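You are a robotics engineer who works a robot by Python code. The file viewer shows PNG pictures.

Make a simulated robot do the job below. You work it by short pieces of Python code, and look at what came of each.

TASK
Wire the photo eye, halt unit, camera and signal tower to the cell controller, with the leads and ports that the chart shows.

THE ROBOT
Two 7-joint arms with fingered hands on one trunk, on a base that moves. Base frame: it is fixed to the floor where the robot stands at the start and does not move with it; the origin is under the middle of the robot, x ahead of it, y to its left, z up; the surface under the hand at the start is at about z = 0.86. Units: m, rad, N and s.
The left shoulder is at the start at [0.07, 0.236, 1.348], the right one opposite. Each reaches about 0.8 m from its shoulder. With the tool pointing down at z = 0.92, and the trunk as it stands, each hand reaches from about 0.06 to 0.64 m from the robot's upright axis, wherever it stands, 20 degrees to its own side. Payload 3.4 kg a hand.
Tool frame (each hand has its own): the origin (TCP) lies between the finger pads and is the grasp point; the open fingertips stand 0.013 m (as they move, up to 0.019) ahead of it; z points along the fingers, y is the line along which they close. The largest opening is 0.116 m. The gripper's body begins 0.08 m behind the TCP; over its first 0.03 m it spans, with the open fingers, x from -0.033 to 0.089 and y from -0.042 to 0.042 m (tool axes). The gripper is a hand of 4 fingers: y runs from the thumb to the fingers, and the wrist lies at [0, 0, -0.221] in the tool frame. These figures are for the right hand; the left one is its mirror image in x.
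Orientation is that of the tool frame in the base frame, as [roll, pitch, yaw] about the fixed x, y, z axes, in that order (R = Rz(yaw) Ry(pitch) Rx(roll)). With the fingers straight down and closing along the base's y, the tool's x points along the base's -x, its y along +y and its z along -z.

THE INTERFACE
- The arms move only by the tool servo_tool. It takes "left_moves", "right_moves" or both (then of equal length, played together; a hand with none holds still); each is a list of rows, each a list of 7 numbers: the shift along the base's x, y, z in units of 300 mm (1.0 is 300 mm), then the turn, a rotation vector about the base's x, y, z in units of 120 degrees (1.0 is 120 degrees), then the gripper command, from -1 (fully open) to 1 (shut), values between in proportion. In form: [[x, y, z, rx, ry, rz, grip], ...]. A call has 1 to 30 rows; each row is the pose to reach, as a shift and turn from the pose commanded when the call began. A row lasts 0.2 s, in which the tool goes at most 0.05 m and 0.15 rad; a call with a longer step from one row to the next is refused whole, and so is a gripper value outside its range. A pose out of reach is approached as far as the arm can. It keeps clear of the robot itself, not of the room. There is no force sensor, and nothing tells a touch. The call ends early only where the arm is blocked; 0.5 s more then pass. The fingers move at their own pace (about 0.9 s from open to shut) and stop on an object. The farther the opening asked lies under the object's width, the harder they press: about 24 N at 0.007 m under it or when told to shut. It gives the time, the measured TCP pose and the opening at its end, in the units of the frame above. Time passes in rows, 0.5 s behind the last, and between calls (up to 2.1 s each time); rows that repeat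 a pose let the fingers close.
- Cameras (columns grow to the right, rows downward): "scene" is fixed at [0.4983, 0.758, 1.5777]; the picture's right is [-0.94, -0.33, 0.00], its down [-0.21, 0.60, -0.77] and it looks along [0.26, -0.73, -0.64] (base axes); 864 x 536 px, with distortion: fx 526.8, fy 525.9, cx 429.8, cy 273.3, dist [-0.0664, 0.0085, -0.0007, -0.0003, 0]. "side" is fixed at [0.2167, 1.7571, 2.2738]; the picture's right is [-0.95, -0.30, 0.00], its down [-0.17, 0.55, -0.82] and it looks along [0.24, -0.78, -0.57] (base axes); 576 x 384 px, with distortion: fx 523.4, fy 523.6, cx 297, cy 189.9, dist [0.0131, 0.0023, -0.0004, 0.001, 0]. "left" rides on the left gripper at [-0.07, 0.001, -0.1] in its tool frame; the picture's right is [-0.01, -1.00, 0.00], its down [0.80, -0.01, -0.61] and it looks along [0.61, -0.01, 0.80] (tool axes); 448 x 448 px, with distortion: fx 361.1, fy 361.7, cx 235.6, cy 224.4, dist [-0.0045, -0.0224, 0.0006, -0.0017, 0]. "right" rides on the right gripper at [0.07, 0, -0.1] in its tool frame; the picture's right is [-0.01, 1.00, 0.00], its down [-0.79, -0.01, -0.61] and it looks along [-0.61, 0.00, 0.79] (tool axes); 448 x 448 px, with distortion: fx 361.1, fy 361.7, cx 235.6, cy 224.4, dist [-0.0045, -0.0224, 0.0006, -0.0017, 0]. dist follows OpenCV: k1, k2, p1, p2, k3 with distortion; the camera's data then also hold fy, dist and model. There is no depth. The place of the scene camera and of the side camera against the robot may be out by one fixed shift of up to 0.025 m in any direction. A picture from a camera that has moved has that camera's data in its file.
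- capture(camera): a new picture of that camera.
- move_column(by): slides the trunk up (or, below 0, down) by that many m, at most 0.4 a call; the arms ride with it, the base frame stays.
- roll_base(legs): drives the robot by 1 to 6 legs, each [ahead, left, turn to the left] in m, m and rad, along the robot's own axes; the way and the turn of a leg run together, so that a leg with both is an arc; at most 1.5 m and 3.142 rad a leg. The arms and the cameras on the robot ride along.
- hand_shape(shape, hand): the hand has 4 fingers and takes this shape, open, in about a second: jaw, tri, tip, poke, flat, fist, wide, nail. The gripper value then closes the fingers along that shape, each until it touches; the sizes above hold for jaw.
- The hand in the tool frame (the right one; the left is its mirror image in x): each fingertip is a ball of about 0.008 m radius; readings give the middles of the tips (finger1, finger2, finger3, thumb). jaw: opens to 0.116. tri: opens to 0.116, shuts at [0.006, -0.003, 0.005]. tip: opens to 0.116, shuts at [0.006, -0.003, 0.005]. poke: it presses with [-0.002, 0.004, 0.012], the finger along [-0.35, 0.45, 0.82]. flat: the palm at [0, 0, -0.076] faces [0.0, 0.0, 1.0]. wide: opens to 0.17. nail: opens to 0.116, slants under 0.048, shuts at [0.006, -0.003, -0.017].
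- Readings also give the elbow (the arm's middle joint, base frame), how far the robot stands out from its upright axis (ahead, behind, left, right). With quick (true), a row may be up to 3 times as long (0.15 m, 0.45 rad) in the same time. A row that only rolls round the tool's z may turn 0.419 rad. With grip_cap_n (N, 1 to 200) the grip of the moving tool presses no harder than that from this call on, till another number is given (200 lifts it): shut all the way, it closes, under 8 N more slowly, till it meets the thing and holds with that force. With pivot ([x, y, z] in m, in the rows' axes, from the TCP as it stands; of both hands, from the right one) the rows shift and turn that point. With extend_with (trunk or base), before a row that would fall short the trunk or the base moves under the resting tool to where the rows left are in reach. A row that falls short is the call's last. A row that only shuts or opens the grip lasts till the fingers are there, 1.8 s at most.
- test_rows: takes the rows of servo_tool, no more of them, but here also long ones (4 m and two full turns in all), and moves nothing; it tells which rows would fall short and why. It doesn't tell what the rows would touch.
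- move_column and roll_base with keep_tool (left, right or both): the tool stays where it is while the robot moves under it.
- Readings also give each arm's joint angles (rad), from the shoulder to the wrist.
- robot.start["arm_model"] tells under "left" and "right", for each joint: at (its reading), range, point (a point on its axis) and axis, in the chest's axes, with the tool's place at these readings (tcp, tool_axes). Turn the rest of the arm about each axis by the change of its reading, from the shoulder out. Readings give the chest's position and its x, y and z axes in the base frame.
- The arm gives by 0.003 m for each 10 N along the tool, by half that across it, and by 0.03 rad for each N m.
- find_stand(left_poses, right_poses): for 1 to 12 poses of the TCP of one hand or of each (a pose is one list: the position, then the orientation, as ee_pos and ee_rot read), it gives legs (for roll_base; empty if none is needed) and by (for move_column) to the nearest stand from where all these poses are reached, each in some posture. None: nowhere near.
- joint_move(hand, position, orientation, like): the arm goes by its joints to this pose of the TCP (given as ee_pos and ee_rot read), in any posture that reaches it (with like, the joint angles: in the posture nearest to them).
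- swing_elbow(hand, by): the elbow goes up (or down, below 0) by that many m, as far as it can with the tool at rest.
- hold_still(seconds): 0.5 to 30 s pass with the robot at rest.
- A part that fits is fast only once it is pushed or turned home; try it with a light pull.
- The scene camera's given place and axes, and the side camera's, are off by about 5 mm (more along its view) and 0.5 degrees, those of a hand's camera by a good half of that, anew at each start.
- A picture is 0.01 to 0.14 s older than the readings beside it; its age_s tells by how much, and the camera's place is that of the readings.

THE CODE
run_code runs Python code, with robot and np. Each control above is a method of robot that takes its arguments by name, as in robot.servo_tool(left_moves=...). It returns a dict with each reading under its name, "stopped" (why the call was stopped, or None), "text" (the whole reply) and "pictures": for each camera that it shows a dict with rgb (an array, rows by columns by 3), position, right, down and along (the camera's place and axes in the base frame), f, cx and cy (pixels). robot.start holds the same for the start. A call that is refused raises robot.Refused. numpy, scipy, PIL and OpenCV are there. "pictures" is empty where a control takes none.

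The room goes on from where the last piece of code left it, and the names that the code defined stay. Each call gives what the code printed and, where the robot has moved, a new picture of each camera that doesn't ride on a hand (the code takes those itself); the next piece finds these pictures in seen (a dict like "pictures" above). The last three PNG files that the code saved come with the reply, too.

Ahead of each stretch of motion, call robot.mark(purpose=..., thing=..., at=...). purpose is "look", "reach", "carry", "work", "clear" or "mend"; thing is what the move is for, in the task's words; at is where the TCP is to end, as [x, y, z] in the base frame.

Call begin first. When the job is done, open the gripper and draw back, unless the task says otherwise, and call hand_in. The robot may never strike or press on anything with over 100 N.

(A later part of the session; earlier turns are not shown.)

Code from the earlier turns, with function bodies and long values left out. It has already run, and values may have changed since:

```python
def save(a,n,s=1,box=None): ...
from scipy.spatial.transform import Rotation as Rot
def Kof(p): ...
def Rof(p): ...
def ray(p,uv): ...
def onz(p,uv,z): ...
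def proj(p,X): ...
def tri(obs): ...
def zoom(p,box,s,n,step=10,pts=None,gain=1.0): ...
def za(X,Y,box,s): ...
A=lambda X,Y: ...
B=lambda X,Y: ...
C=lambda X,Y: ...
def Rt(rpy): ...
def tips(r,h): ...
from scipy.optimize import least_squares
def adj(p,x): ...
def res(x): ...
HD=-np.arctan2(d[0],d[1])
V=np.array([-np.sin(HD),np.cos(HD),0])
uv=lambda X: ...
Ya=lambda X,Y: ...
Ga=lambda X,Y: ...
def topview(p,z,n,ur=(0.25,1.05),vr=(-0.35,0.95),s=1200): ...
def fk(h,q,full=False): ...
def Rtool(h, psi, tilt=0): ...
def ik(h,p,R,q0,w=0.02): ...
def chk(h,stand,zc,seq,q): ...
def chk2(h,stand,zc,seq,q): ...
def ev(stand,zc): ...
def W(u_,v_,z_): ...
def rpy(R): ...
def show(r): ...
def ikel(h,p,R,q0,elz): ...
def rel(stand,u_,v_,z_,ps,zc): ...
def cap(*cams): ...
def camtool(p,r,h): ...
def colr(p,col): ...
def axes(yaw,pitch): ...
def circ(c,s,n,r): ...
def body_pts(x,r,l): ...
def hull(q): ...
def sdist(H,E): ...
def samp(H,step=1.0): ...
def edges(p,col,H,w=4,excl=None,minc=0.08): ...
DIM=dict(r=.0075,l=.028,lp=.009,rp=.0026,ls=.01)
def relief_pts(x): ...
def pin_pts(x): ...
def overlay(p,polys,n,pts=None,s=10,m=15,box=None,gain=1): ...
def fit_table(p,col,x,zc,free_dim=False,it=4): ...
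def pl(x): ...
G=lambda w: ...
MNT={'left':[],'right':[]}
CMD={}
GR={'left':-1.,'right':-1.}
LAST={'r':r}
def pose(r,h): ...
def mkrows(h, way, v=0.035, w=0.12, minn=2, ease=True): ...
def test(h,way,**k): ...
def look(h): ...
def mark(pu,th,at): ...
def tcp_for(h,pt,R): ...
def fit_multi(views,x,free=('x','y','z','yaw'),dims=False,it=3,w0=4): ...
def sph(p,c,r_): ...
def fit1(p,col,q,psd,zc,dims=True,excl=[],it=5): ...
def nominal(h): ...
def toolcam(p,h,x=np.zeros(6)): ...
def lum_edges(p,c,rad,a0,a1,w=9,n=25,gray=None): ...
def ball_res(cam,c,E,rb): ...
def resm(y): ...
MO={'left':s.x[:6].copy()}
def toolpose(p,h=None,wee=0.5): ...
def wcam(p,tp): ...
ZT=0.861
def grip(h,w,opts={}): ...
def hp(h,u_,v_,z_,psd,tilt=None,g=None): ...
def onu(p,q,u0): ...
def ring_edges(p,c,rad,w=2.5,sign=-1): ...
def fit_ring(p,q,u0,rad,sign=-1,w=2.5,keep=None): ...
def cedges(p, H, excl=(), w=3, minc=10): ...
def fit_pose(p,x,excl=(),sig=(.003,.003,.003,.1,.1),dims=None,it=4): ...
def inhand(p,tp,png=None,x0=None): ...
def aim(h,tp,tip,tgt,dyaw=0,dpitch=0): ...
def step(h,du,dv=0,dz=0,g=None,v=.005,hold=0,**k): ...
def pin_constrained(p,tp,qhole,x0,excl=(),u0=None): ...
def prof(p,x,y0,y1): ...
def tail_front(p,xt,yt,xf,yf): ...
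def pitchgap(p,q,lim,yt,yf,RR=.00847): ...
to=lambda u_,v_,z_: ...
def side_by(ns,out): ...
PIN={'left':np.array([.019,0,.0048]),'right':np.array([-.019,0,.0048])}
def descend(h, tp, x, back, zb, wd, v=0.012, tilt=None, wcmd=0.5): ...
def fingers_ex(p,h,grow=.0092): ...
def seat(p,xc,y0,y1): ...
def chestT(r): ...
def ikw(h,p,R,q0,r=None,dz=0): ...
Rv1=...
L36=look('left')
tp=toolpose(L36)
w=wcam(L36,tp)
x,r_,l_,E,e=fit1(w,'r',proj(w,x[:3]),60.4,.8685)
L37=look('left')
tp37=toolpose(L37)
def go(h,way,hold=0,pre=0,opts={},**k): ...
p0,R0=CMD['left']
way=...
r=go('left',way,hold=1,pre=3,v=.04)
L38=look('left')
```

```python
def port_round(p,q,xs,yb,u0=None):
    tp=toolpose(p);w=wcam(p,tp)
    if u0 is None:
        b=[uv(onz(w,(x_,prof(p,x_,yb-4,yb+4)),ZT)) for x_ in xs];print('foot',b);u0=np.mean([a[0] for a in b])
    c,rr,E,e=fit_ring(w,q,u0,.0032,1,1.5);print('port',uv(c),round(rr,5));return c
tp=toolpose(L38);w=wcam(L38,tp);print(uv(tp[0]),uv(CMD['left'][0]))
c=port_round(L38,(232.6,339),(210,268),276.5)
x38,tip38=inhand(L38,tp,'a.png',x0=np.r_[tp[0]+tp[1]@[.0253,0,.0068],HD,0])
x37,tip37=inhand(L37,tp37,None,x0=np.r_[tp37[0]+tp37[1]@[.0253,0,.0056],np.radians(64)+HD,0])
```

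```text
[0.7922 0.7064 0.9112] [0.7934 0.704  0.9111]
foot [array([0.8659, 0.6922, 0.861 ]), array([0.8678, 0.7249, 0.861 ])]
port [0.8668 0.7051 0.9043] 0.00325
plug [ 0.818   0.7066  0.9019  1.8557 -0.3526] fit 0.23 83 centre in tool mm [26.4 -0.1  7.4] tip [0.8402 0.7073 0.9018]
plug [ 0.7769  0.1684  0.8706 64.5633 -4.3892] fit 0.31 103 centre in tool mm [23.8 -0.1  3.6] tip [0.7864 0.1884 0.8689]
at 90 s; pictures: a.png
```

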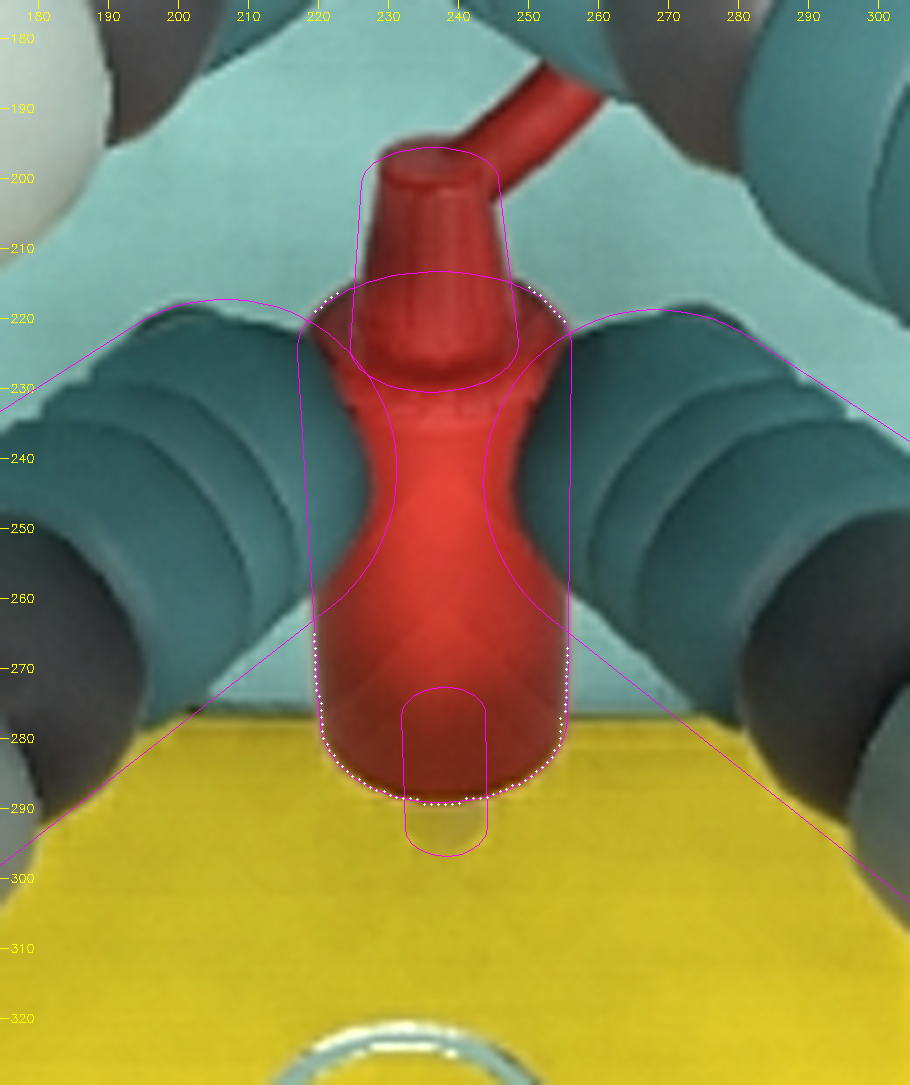

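```python
wp=aim('left',tp,tip38+W(-.0005,0,.0004),W(.862,.7051,.9046),-1.6,0)
mark('carry','red lead',wp[0])
r=go('left',[wp],v=.01)
L39=look('left');tp=toolpose(L39);w=wcam(L39,tp);print(uv(tp[0]),uv(CMD['left'][0]),r['left_fingertips'])
zoom(L39,(185,180,285,330),7,'a.png',gain=1.3)
```

```text
rows 3 stopped None t 91.3 tcp uv [0.8156 0.7031 0.9131] err mm [-0.1 -0.  -0.4] rot err [0.003 0.008 0.005] w 0.0001 q [0.925, 0.986, -1.028, 1.171, 1.269, -1.501, -1.487] chest z 1.2803
[0.8155 0.7032 0.9132] [0.8157 0.7031 0.9135] [[-0.0195, 0.0066, 0.0073], [0.0192, 0.0114, 0.0044], [0.0184, -0.0113, 0.0039], [-0.018, -0.0015, 0.0049]]
at 91 s; pictures: scene, side, a.png
```

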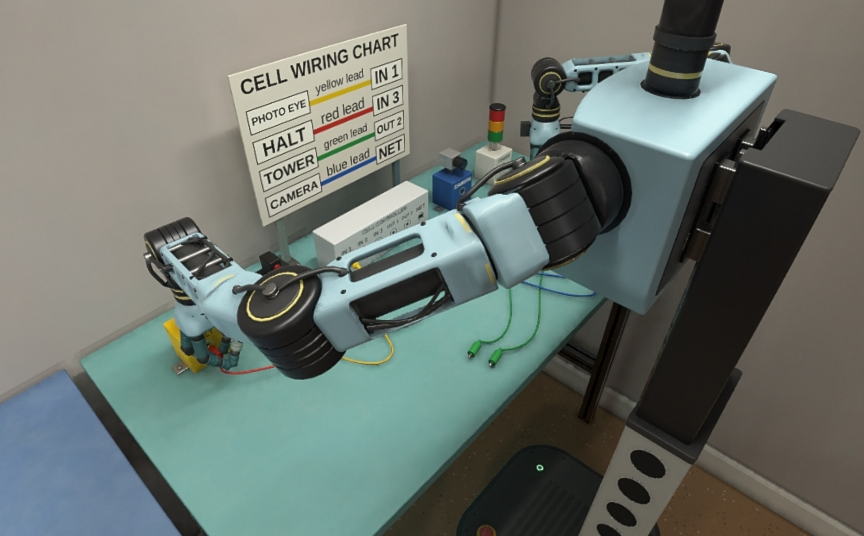

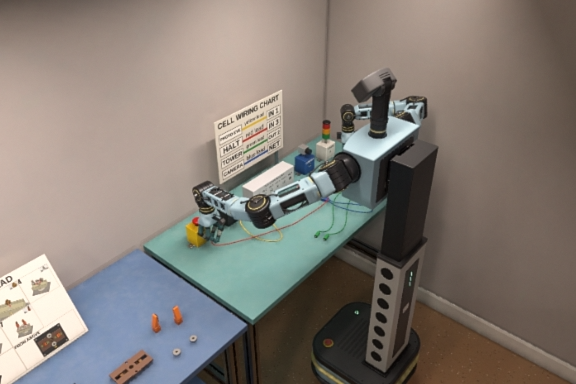

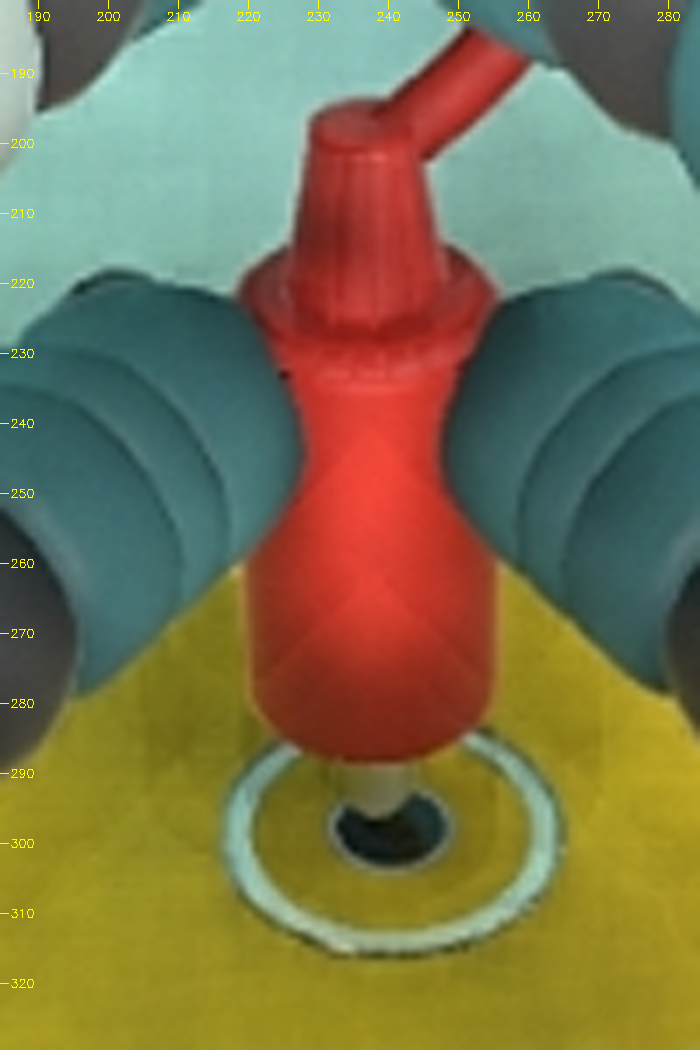

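```python
p,R=CMD['left'];mark('work','red lead',p+W(.012,.001,0))
r=go('left',[(p+W(.0015,.001,0),R,None),(p+W(.007,.001,.0004),R,None)],v=.003)
L40=look('left');tp=toolpose(L40);print(uv(tp[0]),uv(CMD['left'][0]),r['left_fingertips'])
zoom(L40,(185,180,285,330),7,'a.png',gain=1.3)
```

```text
rows 3 stopped None t 92.4 tcp uv [0.8198 0.7043 0.9151] err mm [-2.9  0.2  1.2] rot err [0.005 0.007 0.003] w 0.0001 q [0.942, 0.958, -1.03, 1.126, 1.258, -1.506, -1.508] chest z 1.2792
[0.8203 0.7053 0.9147] [0.8227 0.7041 0.9139] [[-0.0195, 0.0066, 0.0073], [0.0192, 0.0114, 0.0044], [0.0184, -0.0113, 0.0039], [-0.018, -0.0015, 0.0049]]
at 92 s; pictures: scene, side, a.png
```

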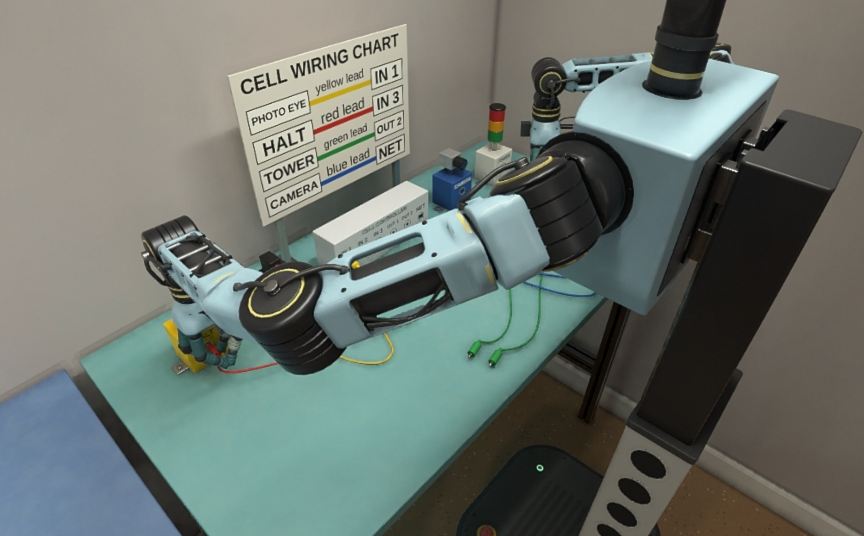

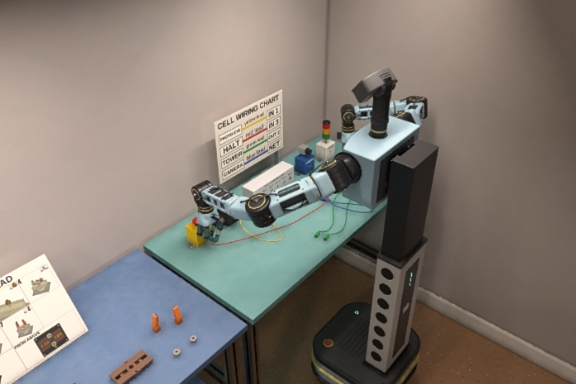

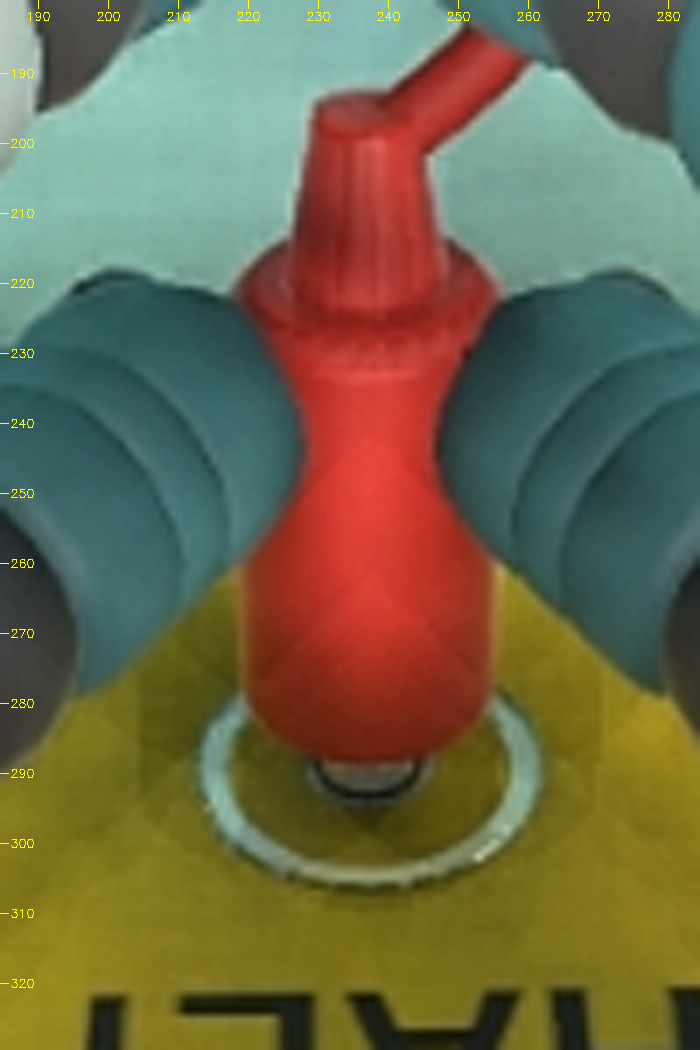

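```python
r=step('left',.0045,0,0,v=.0015)
L41=look('left');tp=toolpose(L41);print(uv(tp[0]),uv(CMD['left'][0]),r['left_fingertips'])
zoom(L41,(185,170,285,320),7,'a.png',gain=1.3)
```

```text
rows 4 stopped None t 93.3 tcp uv [0.8215 0.7059 0.9148] err mm [-5.7  1.8  0.9] rot err [0.007 0.009 0.002] w 0.0001 q [0.953, 0.942, -1.031, 1.098, 1.255, -1.511, -1.52] chest z 1.2801
[0.8214 0.7063 0.9146] [0.8272 0.7041 0.9139] [[-0.0195, 0.0066, 0.0073], [0.0192, 0.0114, 0.0044], [0.0184, -0.0113, 0.0039], [-0.018, -0.0015, 0.0049]]
at 93 s; pictures: scene, side, a.png
```

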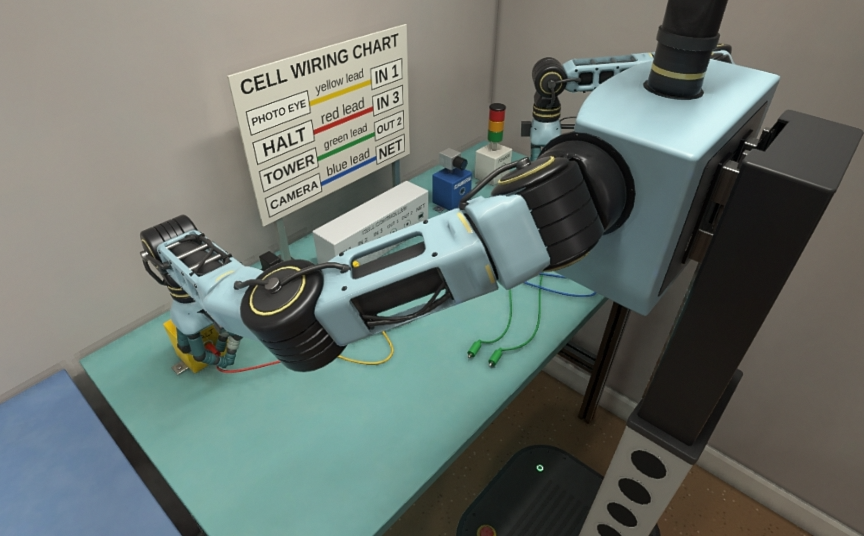

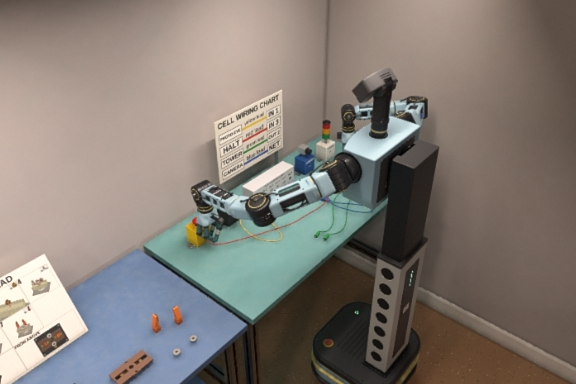

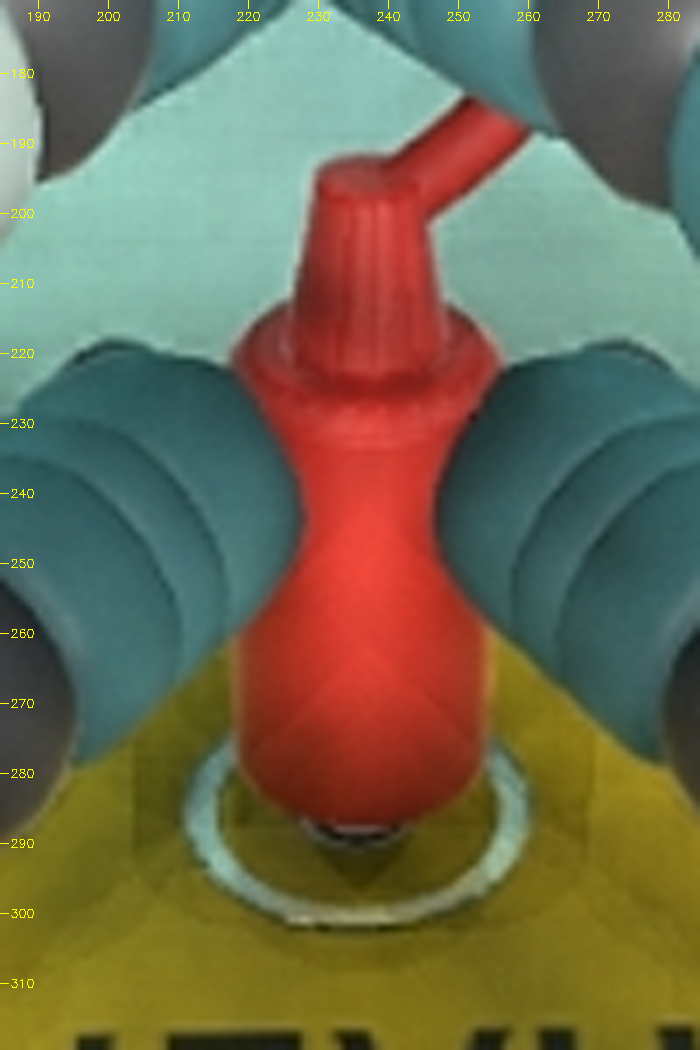

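```python
p,R=CMD['left']
r=go('left',[(p+W(.001,-.0013,0),R,None),(p+W(.0055,-.0013,0),R,None)],v=.0015)
L42=look('left');tp=toolpose(L42);print(uv(tp[0]),uv(CMD['left'][0]),r['left_fingertips'])
zoom(L42,(185,170,285,320),7,'a.png',gain=1.3)
```

```text
rows 5 stopped None t 94.7 tcp uv [0.8257 0.7047 0.9143] err mm [-6.9  1.9  0.4] rot err [0.007 0.01  0.007] w 0.0001 q [0.969, 0.915, -1.033, 1.058, 1.244, -1.515, -1.529] chest z 1.2799
[0.8267 0.7054 0.914 ] [0.8327 0.7028 0.9139] [[-0.0195, 0.0066, 0.0073], [0.0192, 0.0114, 0.0044], [0.0184, -0.0113, 0.0039], [-0.018, -0.0015, 0.0049]]
at 95 s; pictures: scene, side, a.png
```

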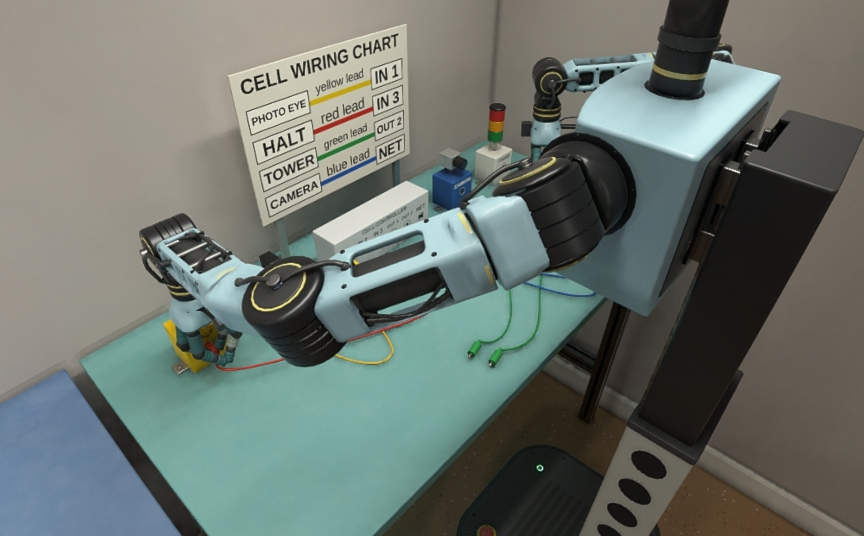

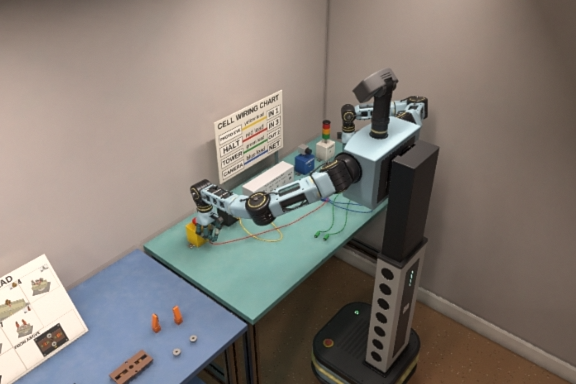

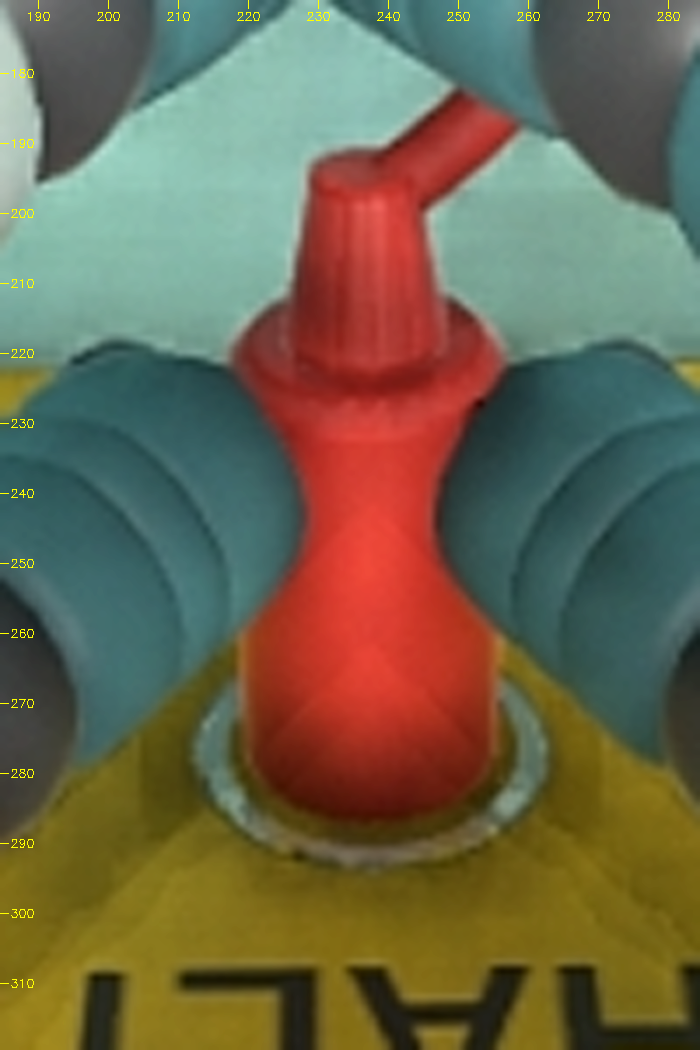

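```python
r=step('left',.0022,-.0004,0,v=.002)
L43=look('left');print(uv(toolpose(L43)[0]),uv(CMD['left'][0]));zoom(L43,(185,170,285,320),6,'t1.png',gain=1.2)
r=step('left',-.0095,.0026,0,v=.004,hold=1)
L44=look('left');print(uv(toolpose(L44)[0]),uv(CMD['left'][0]));zoom(L44,(185,170,285,320),6,'t2.png',gain=1.2)
side_by(['t1.png','t2.png'],'a.png')
for p_ in(L42,L43,L44):seat(p_,237,283,297)
```

```text
rows 2 stopped None t 95.4 tcp uv [0.8261 0.7049 0.9148] err mm [-8.8  2.5  0.9] rot err [0.01  0.011 0.007] w 0.0001 q [0.972, 0.908, -1.035, 1.045, 1.243, -1.518, -1.534] chest z 1.2788
[0.8268 0.7049 0.9144] [0.8349 0.7024 0.9139]
rows 4 stopped None t 96.2 tcp uv [0.8258 0.7055 0.9161] err mm [0.4 0.5 2.2] rot err [0.005 0.008 0.003] w 0.0001 q [0.955, 0.939, -1.028, 1.093, 1.251, -1.51, -1.522] chest z 1.2805
[0.826  0.7054 0.9158] [0.8254 0.705  0.9139]
55 283:76/20/11 284:70/17/9 285:64/16/7 286:55/15/1 287:56/28/6 288:55/38/8 289:51/39/8 290:55/45/19 291:79/68/50 292:79/70/54 293:65/59/37 294:71/64/28 295:76/65/18 296:80/67/15 297:79/66/12
56 283:67/17/9 284:61/15/7 285:53/15/3 286:53/25/8 287:52/36/10 288:48/36/10 289:69/59/38 290:75/66/49 291:61/55/35 292:46/42/10 293:66/58/15 294:77/65/15 295:78/65/13 296:76/62/10 297:80/66/13
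57 283:61/15/7 284:58/15/7 285:54/14/6 286:49/12/3 287:42/12/0 288:52/33/11 289:47/35/9 290:49/40/17 291:68/60/43 292:70/64/48 293:56/50/28 294:54/47/13 295:66/57/13 296:69/58/10 297:70/58/9
at 96 s; pictures: scene, side, a.png
```

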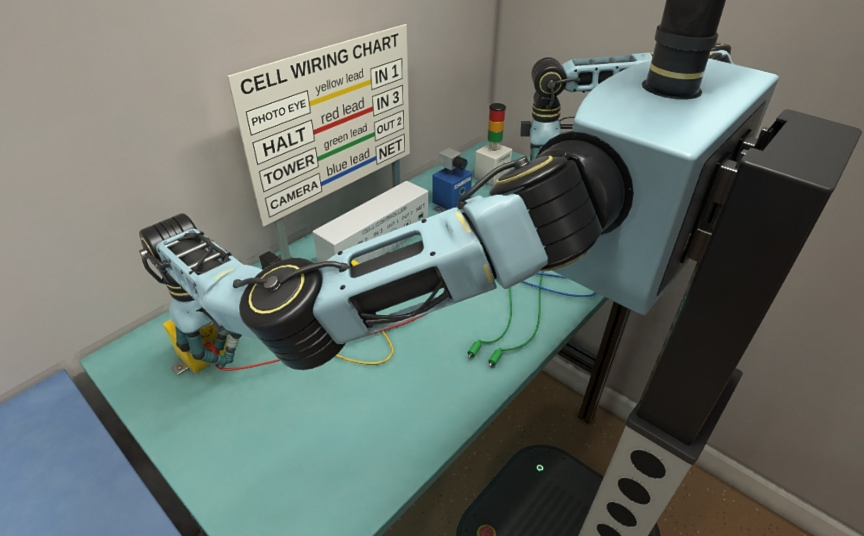

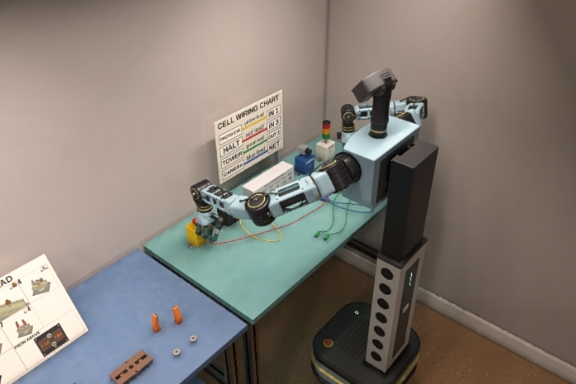

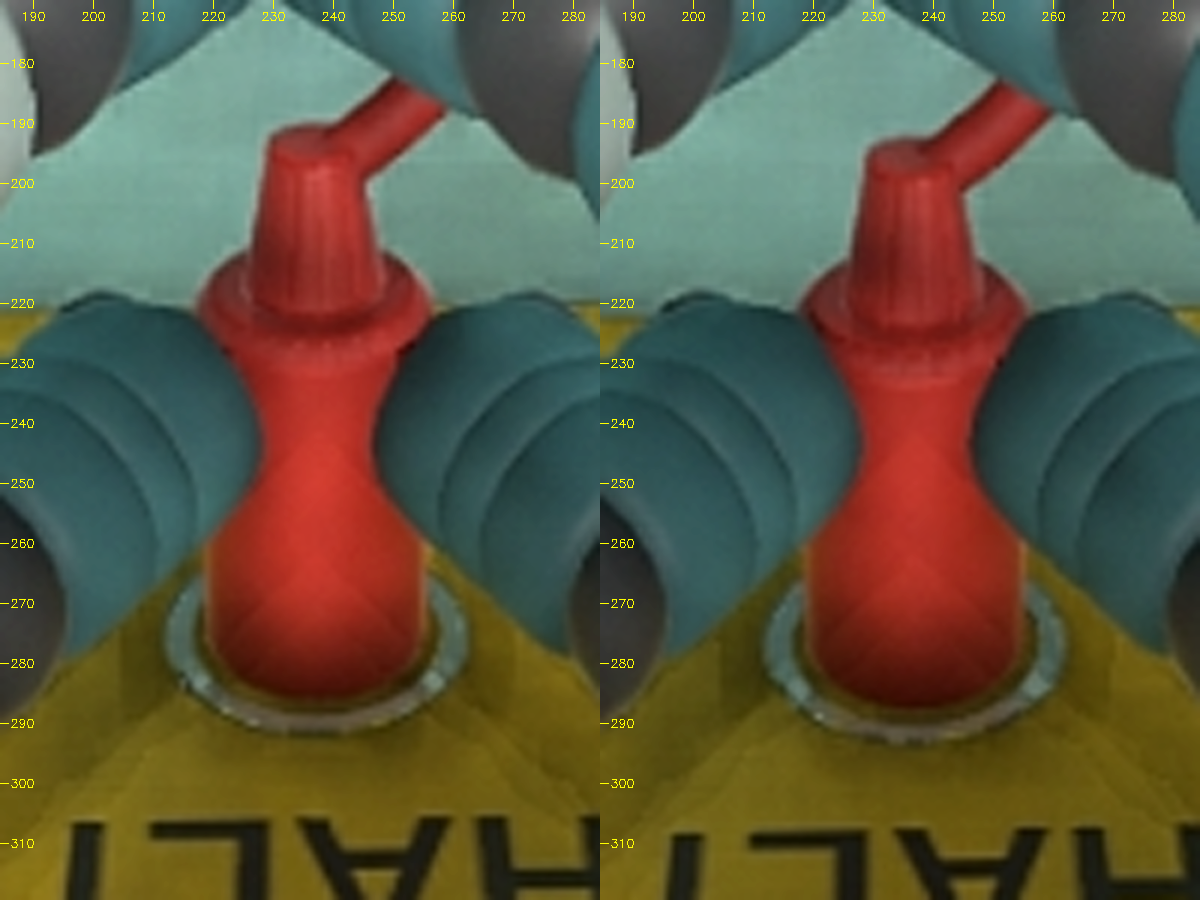

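```python
p,R=CMD['left'];mark('clear','red lead',p+W(-.012,0,.03))
r=grip('left',.024)
L45=look('left');seat(L45,237,283,297)
Rv3=look('right');save(Rv3['rgb'],'a.png',2)
PR=Rv1
E_o=[lum_edges(PR,np.array([30.,150]),26,-100,30,7),lum_edges(PR,np.array([64.,240]),21.5,-70,25,6),lum_edges(PR,np.array([410.,238]),21.5,155,260,6),lum_edges(PR,np.array([443.,146]),26,150,265,7)]
SGR=np.array([[1,-1],[-1,-1],[-1,1],[1,1]])
def resr(y):
    cam=toolcam(PR,'right',y[:6]);rb=y[6];o=list(y[:3]/.002)+list(y[3:6]/.004)+[(rb-.0078)/.0001]
    dO=y[7:19].reshape(4,3)
    for i in range(4):o+=list(ball_res(cam,np.array([.019*SGR[i,0],.066*SGR[i,1],.005])+dO[i],E_o[i],rb)/1.)
    return np.array(o+list((dO/[.0002,.0004,.0004]).ravel()))
s=least_squares(resr,np.r_[np.zeros(6),.0078,np.zeros(12)],loss='soft_l1',x_scale=.001);print(s.x[:7],s.cost);print(s.x[7:].reshape(-1,3)*1000)
MO['right']=s.x[:6].copy();cam=toolcam(PR,'right',MO['right'])
overlay(PR,[sph(cam,np.array([.019*a,.066*b,.005]),s.x[6]) for a,b in SGR],'b.png',np.vstack(E_o),s=3.5)
print(np.mean([m[0] for m in MNT['right']],0),np.mean([m[0] for m in MNT['left']],0),np.std([m[0] for m in MNT['left']],0))
```

```text
stopped None t 97.3 w 0.0244 [[-0.0188, 0.0202, 0.0035], [0.0186, 0.0212, 0.0042], [0.0186, -0.0212, 0.0054], [-0.0185, -0.02, 0.0051]]
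58 283:71/18/10 284:65/17/9 285:60/16/8 286:54/14/6 287:50/13/5 288:43/12/1 289:43/20/2 290:57/42/14 291:54/43/15 292:58/48/28 293:64/54/41 294:65/57/43 295:53/46/19 296:66/58/16 297:71/61/11
[-0.001   0.0002 -0.0013 -0.0007 -0.0018  0.0013  0.0079] 9.798280938902872
[[-0.0764 -0.0206 -0.1595]
 [ 0.0579 -0.0585  0.1271]
 [ 0.0832  0.1262  0.1618]
 [-0.054  -0.0496 -0.0805]]
[ 0.0705  0.0006 -0.0996] [-0.069   0.0006 -0.0994] [0.001  0.0008 0.0007]
at 97 s; pictures: scene, side, a.png, b.png
```

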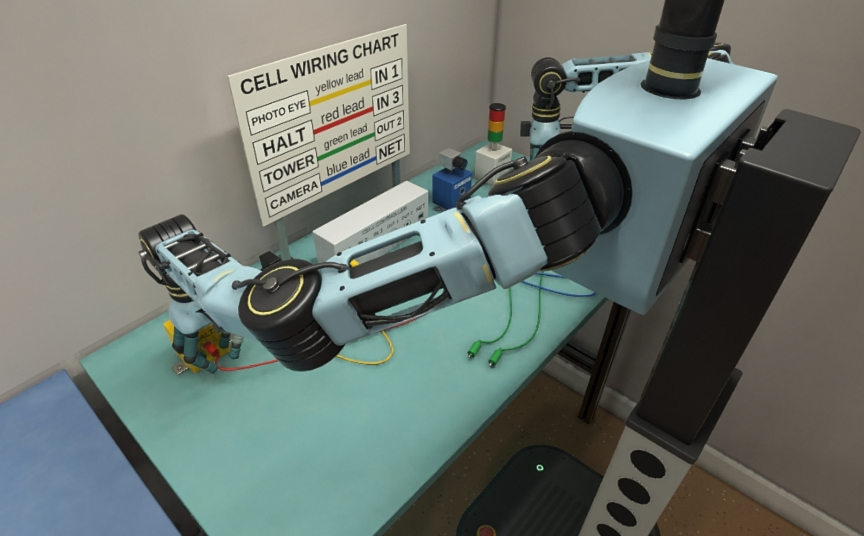

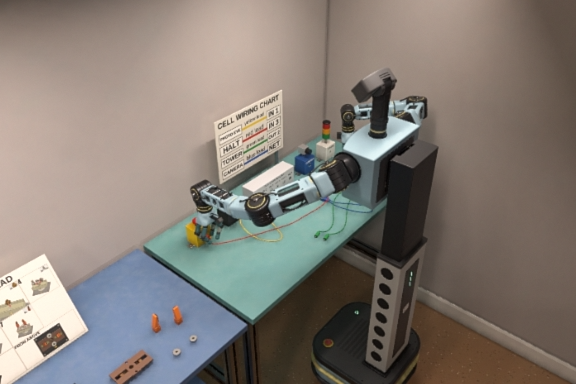

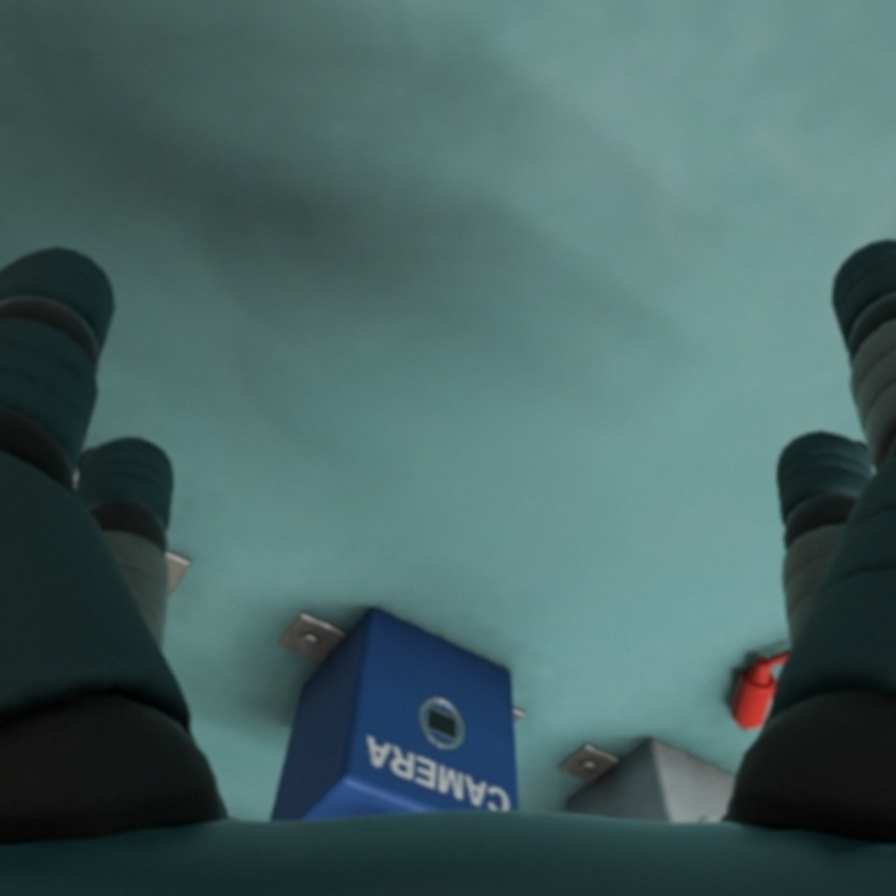

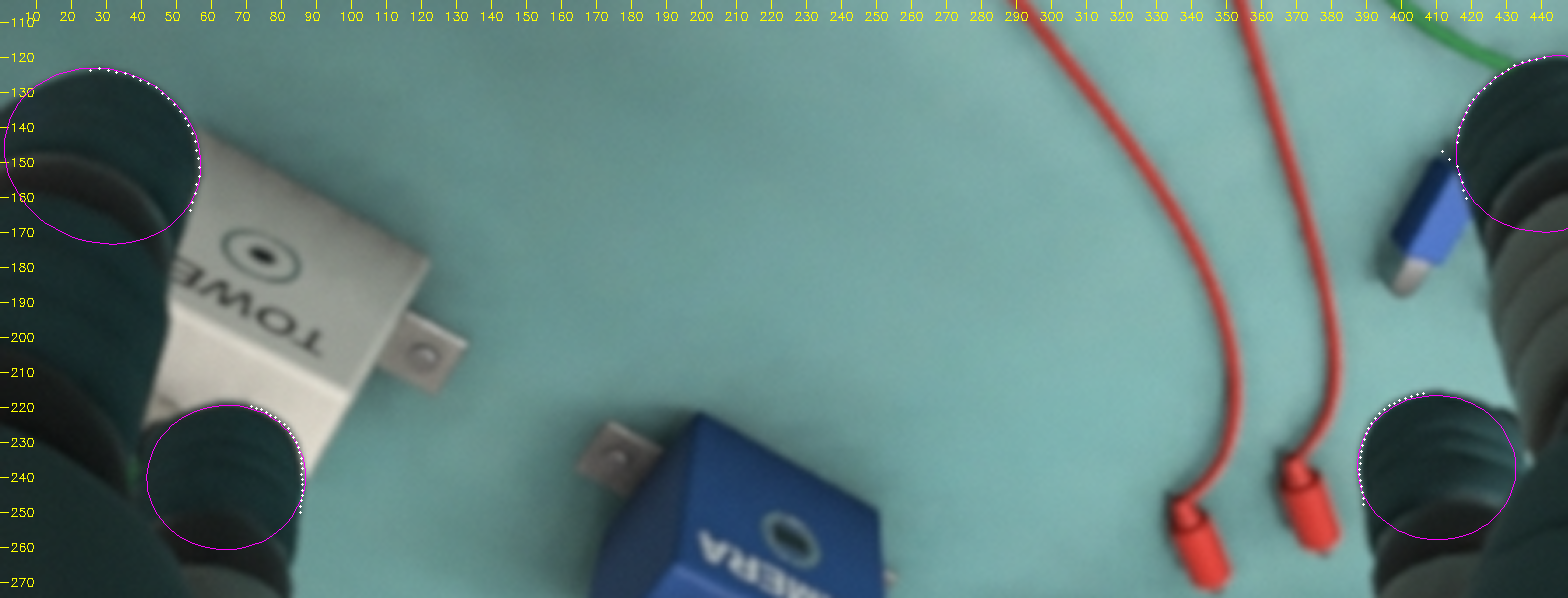

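```python
tpR=toolpose(Rv3);w=wcam(Rv3,tpR);print(uv(tpR[0]),uv(CMD['right'][0]));CMD['right']=tpR
x,r_,l_,E,e=fit1(w,'r',(377.5,352),28,.8685,dims=False);print(pl(x),e,len(E))
overlay(w,[hull(proj(w,body_pts(x,DIM['r'],DIM['l'])))],'b.png',E,s=8,m=25)
def go2(wl,wr,hold=0,**k):
    rl=mkrows('left',wl,**k);rr=mkrows('right',wr,**k);n=max(len(rl),len(rr))+hold
    rl+=[rl[-1]]*(n-len(rl));rr+=[rr[-1]]*(n-len(rr))
    t=robot.test_rows(left_moves=rl,right_moves=rr);print(t['text'][:200])
    if not t['text'].startswith('every row'):return None
    r=robot.servo_tool(left_moves=rl,right_moves=rr);LAST['r']=r
    for h,way,rows in(('left',wl,rl),('right',wr,rr)):
        CMD[h]=(np.array(way[-1][0]),way[-1][1]);GR[h]=rows[-1][6];p,R=pose(r,h)
        print(h,n,r['stopped'],uv(p),(uv(p-CMD[h][0])*1000).round(1),r[h+'_joint angles'],r[h+'_gripper_width'])
    return r
psd=np.degrees(x[3]-HD);f=axes(x[3],0)[0];g=uv(x[:3]-.0058*f);xr1=x
p,R=CMD['left']
wl=[(p+W(-.008,0,.025),R,None),hp('left',.76,.715,.975,-5),hp('left',.67,.73,1.0,-15)]
wr=[hp('right',.76,.06,.945,(psd+35)/2,g=G(.024)),hp('right',g[0],g[1],.897,psd,g=G(.021))]
print(psd,g)
if 10<psd<45:
    mark('reach','red lead',wr[-1][0]);r=go2(wl,wr,hold=1)
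    R1_=look('right');save(R1_['rgb'],'a.png',2)
```

```text
[ 0.7039 -0.0797  0.9764] [ 0.7049 -0.0799  0.9775]
[ 0.8075  0.1488  0.8685 32.7582  0.    ] 0.8070877738670176 67
32.758175448948045 [0.8026 0.1457 0.8685]
every row is in reach
left fingertips at the last pose, as now bent (base frame): [[0.853, 0.431, 1.004], [0.883, 0.407, 1.0], [0.908, 0.441, 1.0], [0.878, 0.462, 1.003]]
right fingertips at the last 
left 10 None [0.6485 0.7357 1.0067] [-3.5  0.9  0.6] [0.724, 1.787, -0.993, 1.965, 1.62, -1.339, -1.611] 0.0246
right 10 None [0.7892 0.1363 0.9024] [ 2.2  0.7 -0.7] [0.986, 0.513, -1.267, 1.524, -2.046, 1.602, 1.946] 0.0203
at 101 s; pictures: scene, side, b.png, a.png
```

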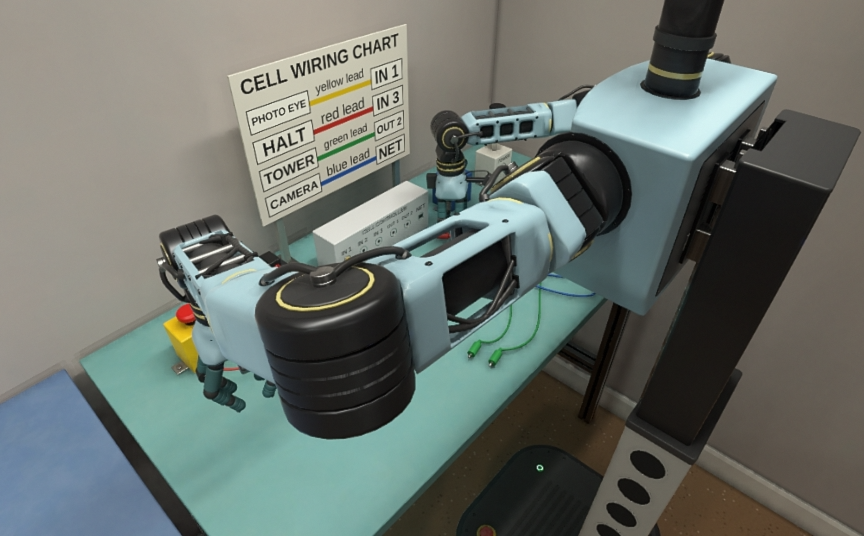

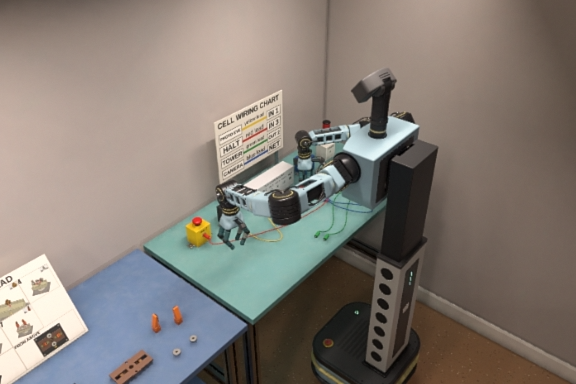

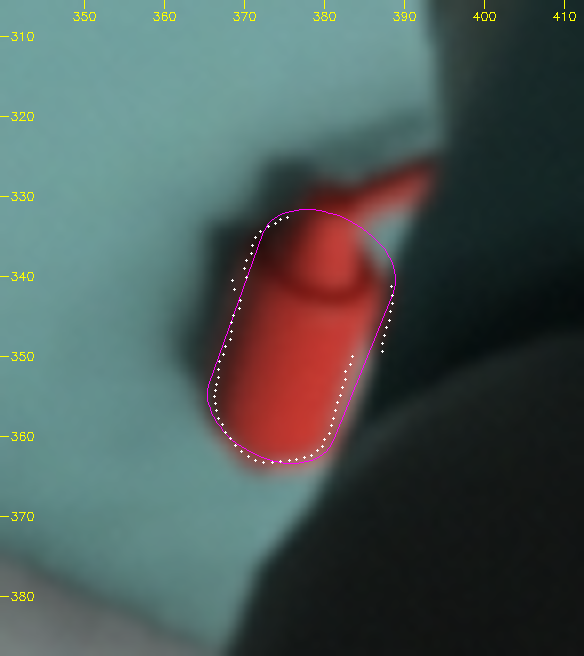

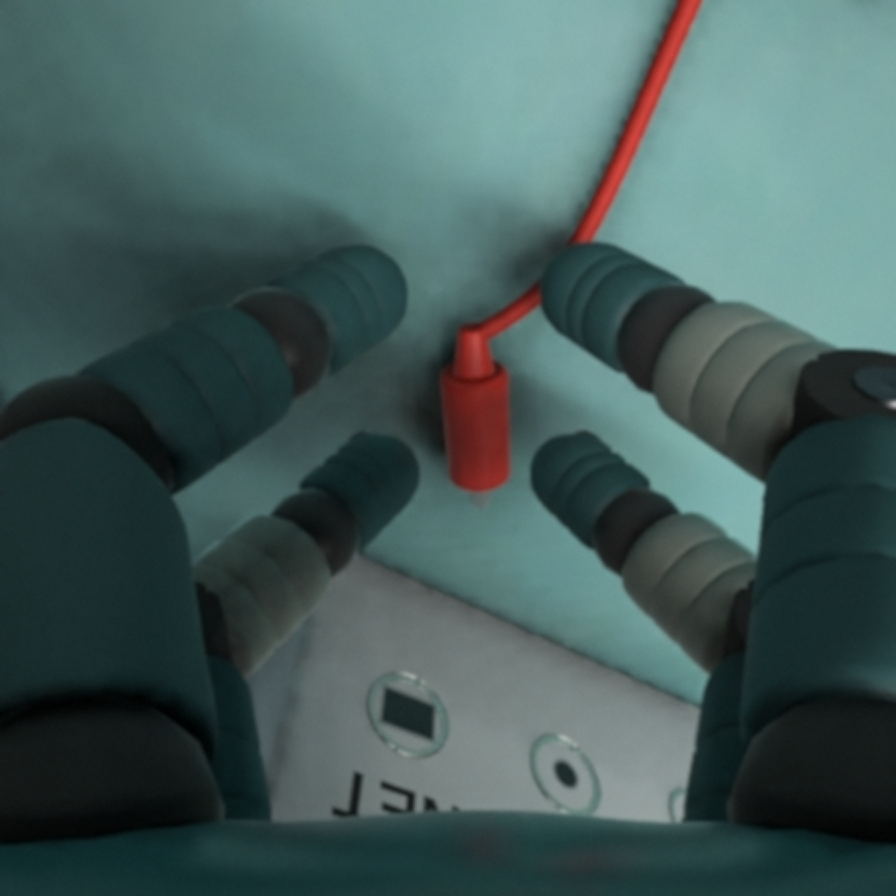

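```python
tp=toolpose(R1_);w=wcam(R1_,tp);print(uv(tp[0]),uv(CMD['right'][0]))
x,r_,l_,E,e=fit1(w,'r',(238.5,215),36,.8685);print(pl(x),r_,l_,e,len(E))
xx,r_,l_,E,e=fit_pose(w,x,sig=(.003,.003,1e-5,.1,1e-4),dims=True);print(pl(xx),r_,l_,e,len(E))
overlay(w,[hull(proj(w,body_pts(x,DIM['r'],DIM['l'])))],'b.png',E,s=6,m=30)
zoom(R1_,(165,260,325,415),7,'a.png',gain=1.6,step=5)
for u0 in(.862,.864,.866):
    a,ra,_,_=fit_ring(w,(203.5,356.5),u0,.0095,-1,2.5);b,rb,_,_=fit_ring(w,(282.5,386.5),u0,.0032,1,2)
    print(u0,uv(a),ra,uv(b),rb,(b-a)@V,'foot',uv(onu(w,(250,prof(R1_,250,300,316)),u0)),uv(onu(w,(320,prof(R1_,320,332,348)),u0)))
```

```text
[0.7888 0.1358 0.9027] [0.787  0.1356 0.9031]
[ 0.8088  0.1493  0.8685 34.61    0.    ] 0.007162267287462234 0.02577997815438705 0.6285315799322441 143
[ 0.8088  0.1491  0.8685 34.7583 -0.0001] 0.0074313485225419255 0.025754194791755603 0.34858256473897925 149
0.862 [0.862  0.1641 0.9062] 0.009354729671298892 [0.862  0.2081 0.9057] 0.0031363337068205446 0.04393496019511706 foot [0.862  0.1908 0.8647] [0.862  0.2423 0.8629]
0.864 [0.864  0.1651 0.9045] 0.009508055739287643 [0.864  0.2097 0.9041] 0.0031890930300711912 0.04463681164307832 foot [0.864  0.1922 0.8624] [0.864  0.2445 0.8606]
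0.866 [0.866 0.166 0.903] 0.009608764243506292 [0.866  0.2114 0.9024] 0.0032367009332871823 0.045395013720856664 foot [0.866  0.1936 0.8601] [0.866  0.2467 0.8582]
at 101 s; pictures: b.png, a.png
```

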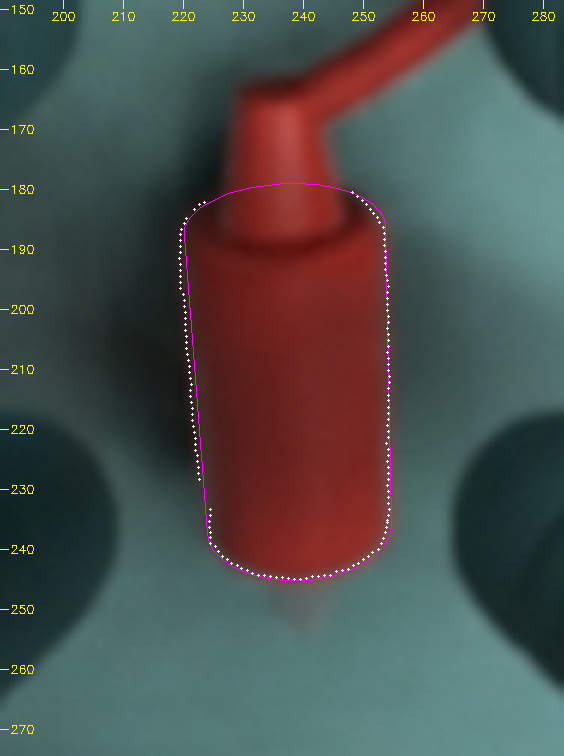

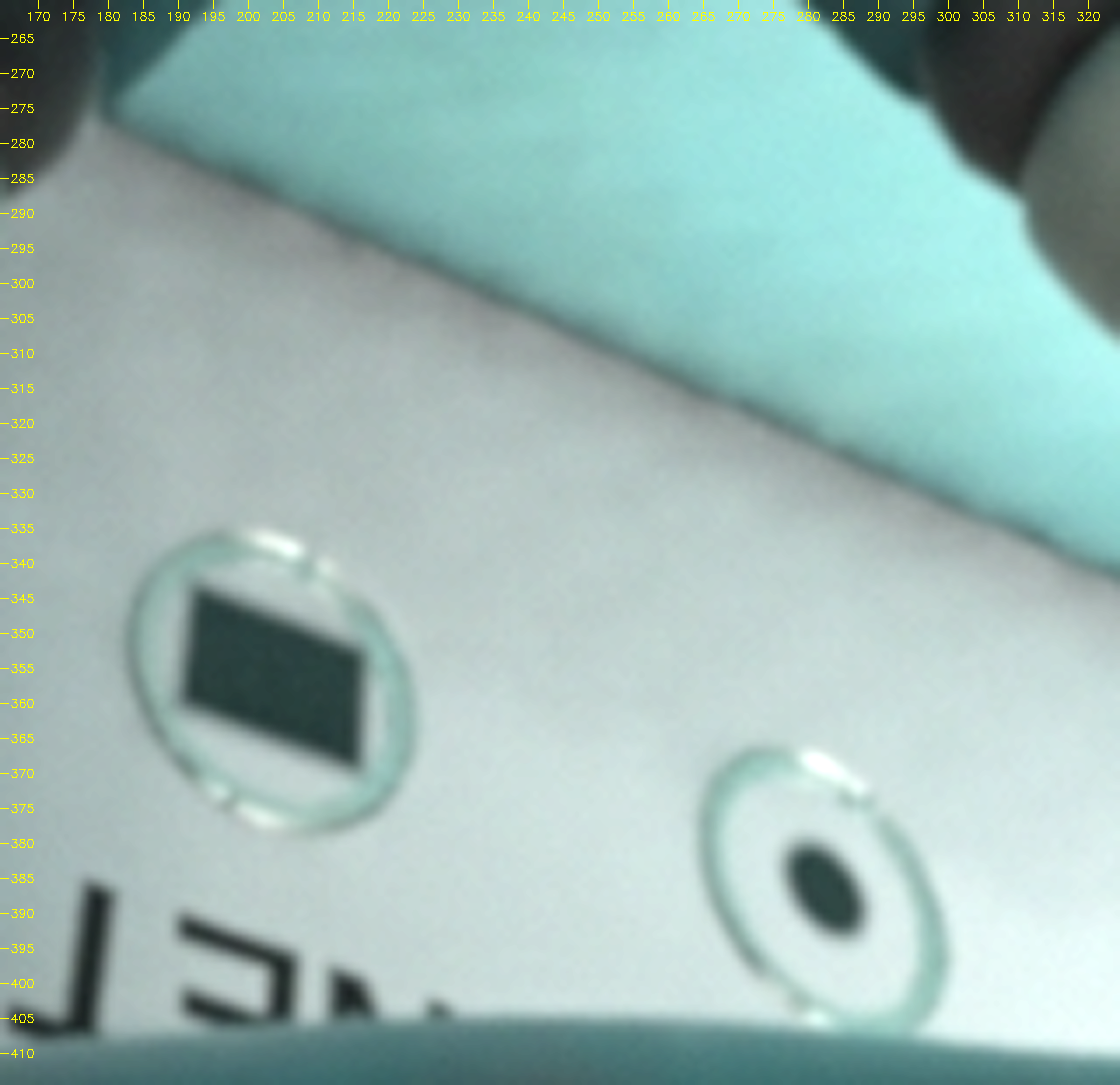

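```python
print([uv(onu(w,q,.8625)) for q in[(192.6,343),(216.5,352.7),(215.7,369.5),(190.5,360)]])
x[3]=np.radians(35.3)+HD
r=descend('right',tp,x,.0058,.8684,.021,wcmd=1)
R2_=look('right');tp=toolpose(R2_);print(uv(tp[0]),uv(CMD['right'][0]),'ball',uv(tp[0]+tp[1]@PIN['right']));zoom(R2_,(170,130,310,310),5,'a.png',gain=1.7)
w=wcam(R2_,tp);x,r_,l_,E,e=fit1(w,'r',proj(w,x[:3]),35,.8685);print(pl(x),r_,l_,e,len(E),'in tool',tp[1].T@(x[:3]-tp[0]),r['right_fingertips'])
```

```text
[array([0.8625, 0.1583, 0.9005]), array([0.8625, 0.171 , 0.9007]), array([0.8625, 0.171 , 0.9095]), array([0.8625, 0.1583, 0.9095])]
rows 4 stopped None t 101.7 tcp uv [0.7884 0.1334 0.8764] err mm [ 1.4 -1.6  1.4] rot err [-0.001  0.006 -0.001] w 0.0204 q [0.956, 0.497, -1.297, 1.47, -2.073, 1.546, 1.883] chest z 1.2802
[0.7881 0.1334 0.876 ] [0.787  0.1349 0.875 ] ball [0.8033 0.1441 0.8698]
[ 0.8093  0.1486  0.8685 35.0073  0.    ] 0.0069861330766318 0.026820212189956838 0.4919755507216492 158 in tool [-0.0265  0.0002  0.0055] [[0.0195, 0.0181, 0.005], [-0.0191, 0.0181, 0.0055], [-0.0191, -0.018, 0.0046], [0.0193, -0.0176, 0.0059]]
at 102 s; pictures: scene, side, a.png
```

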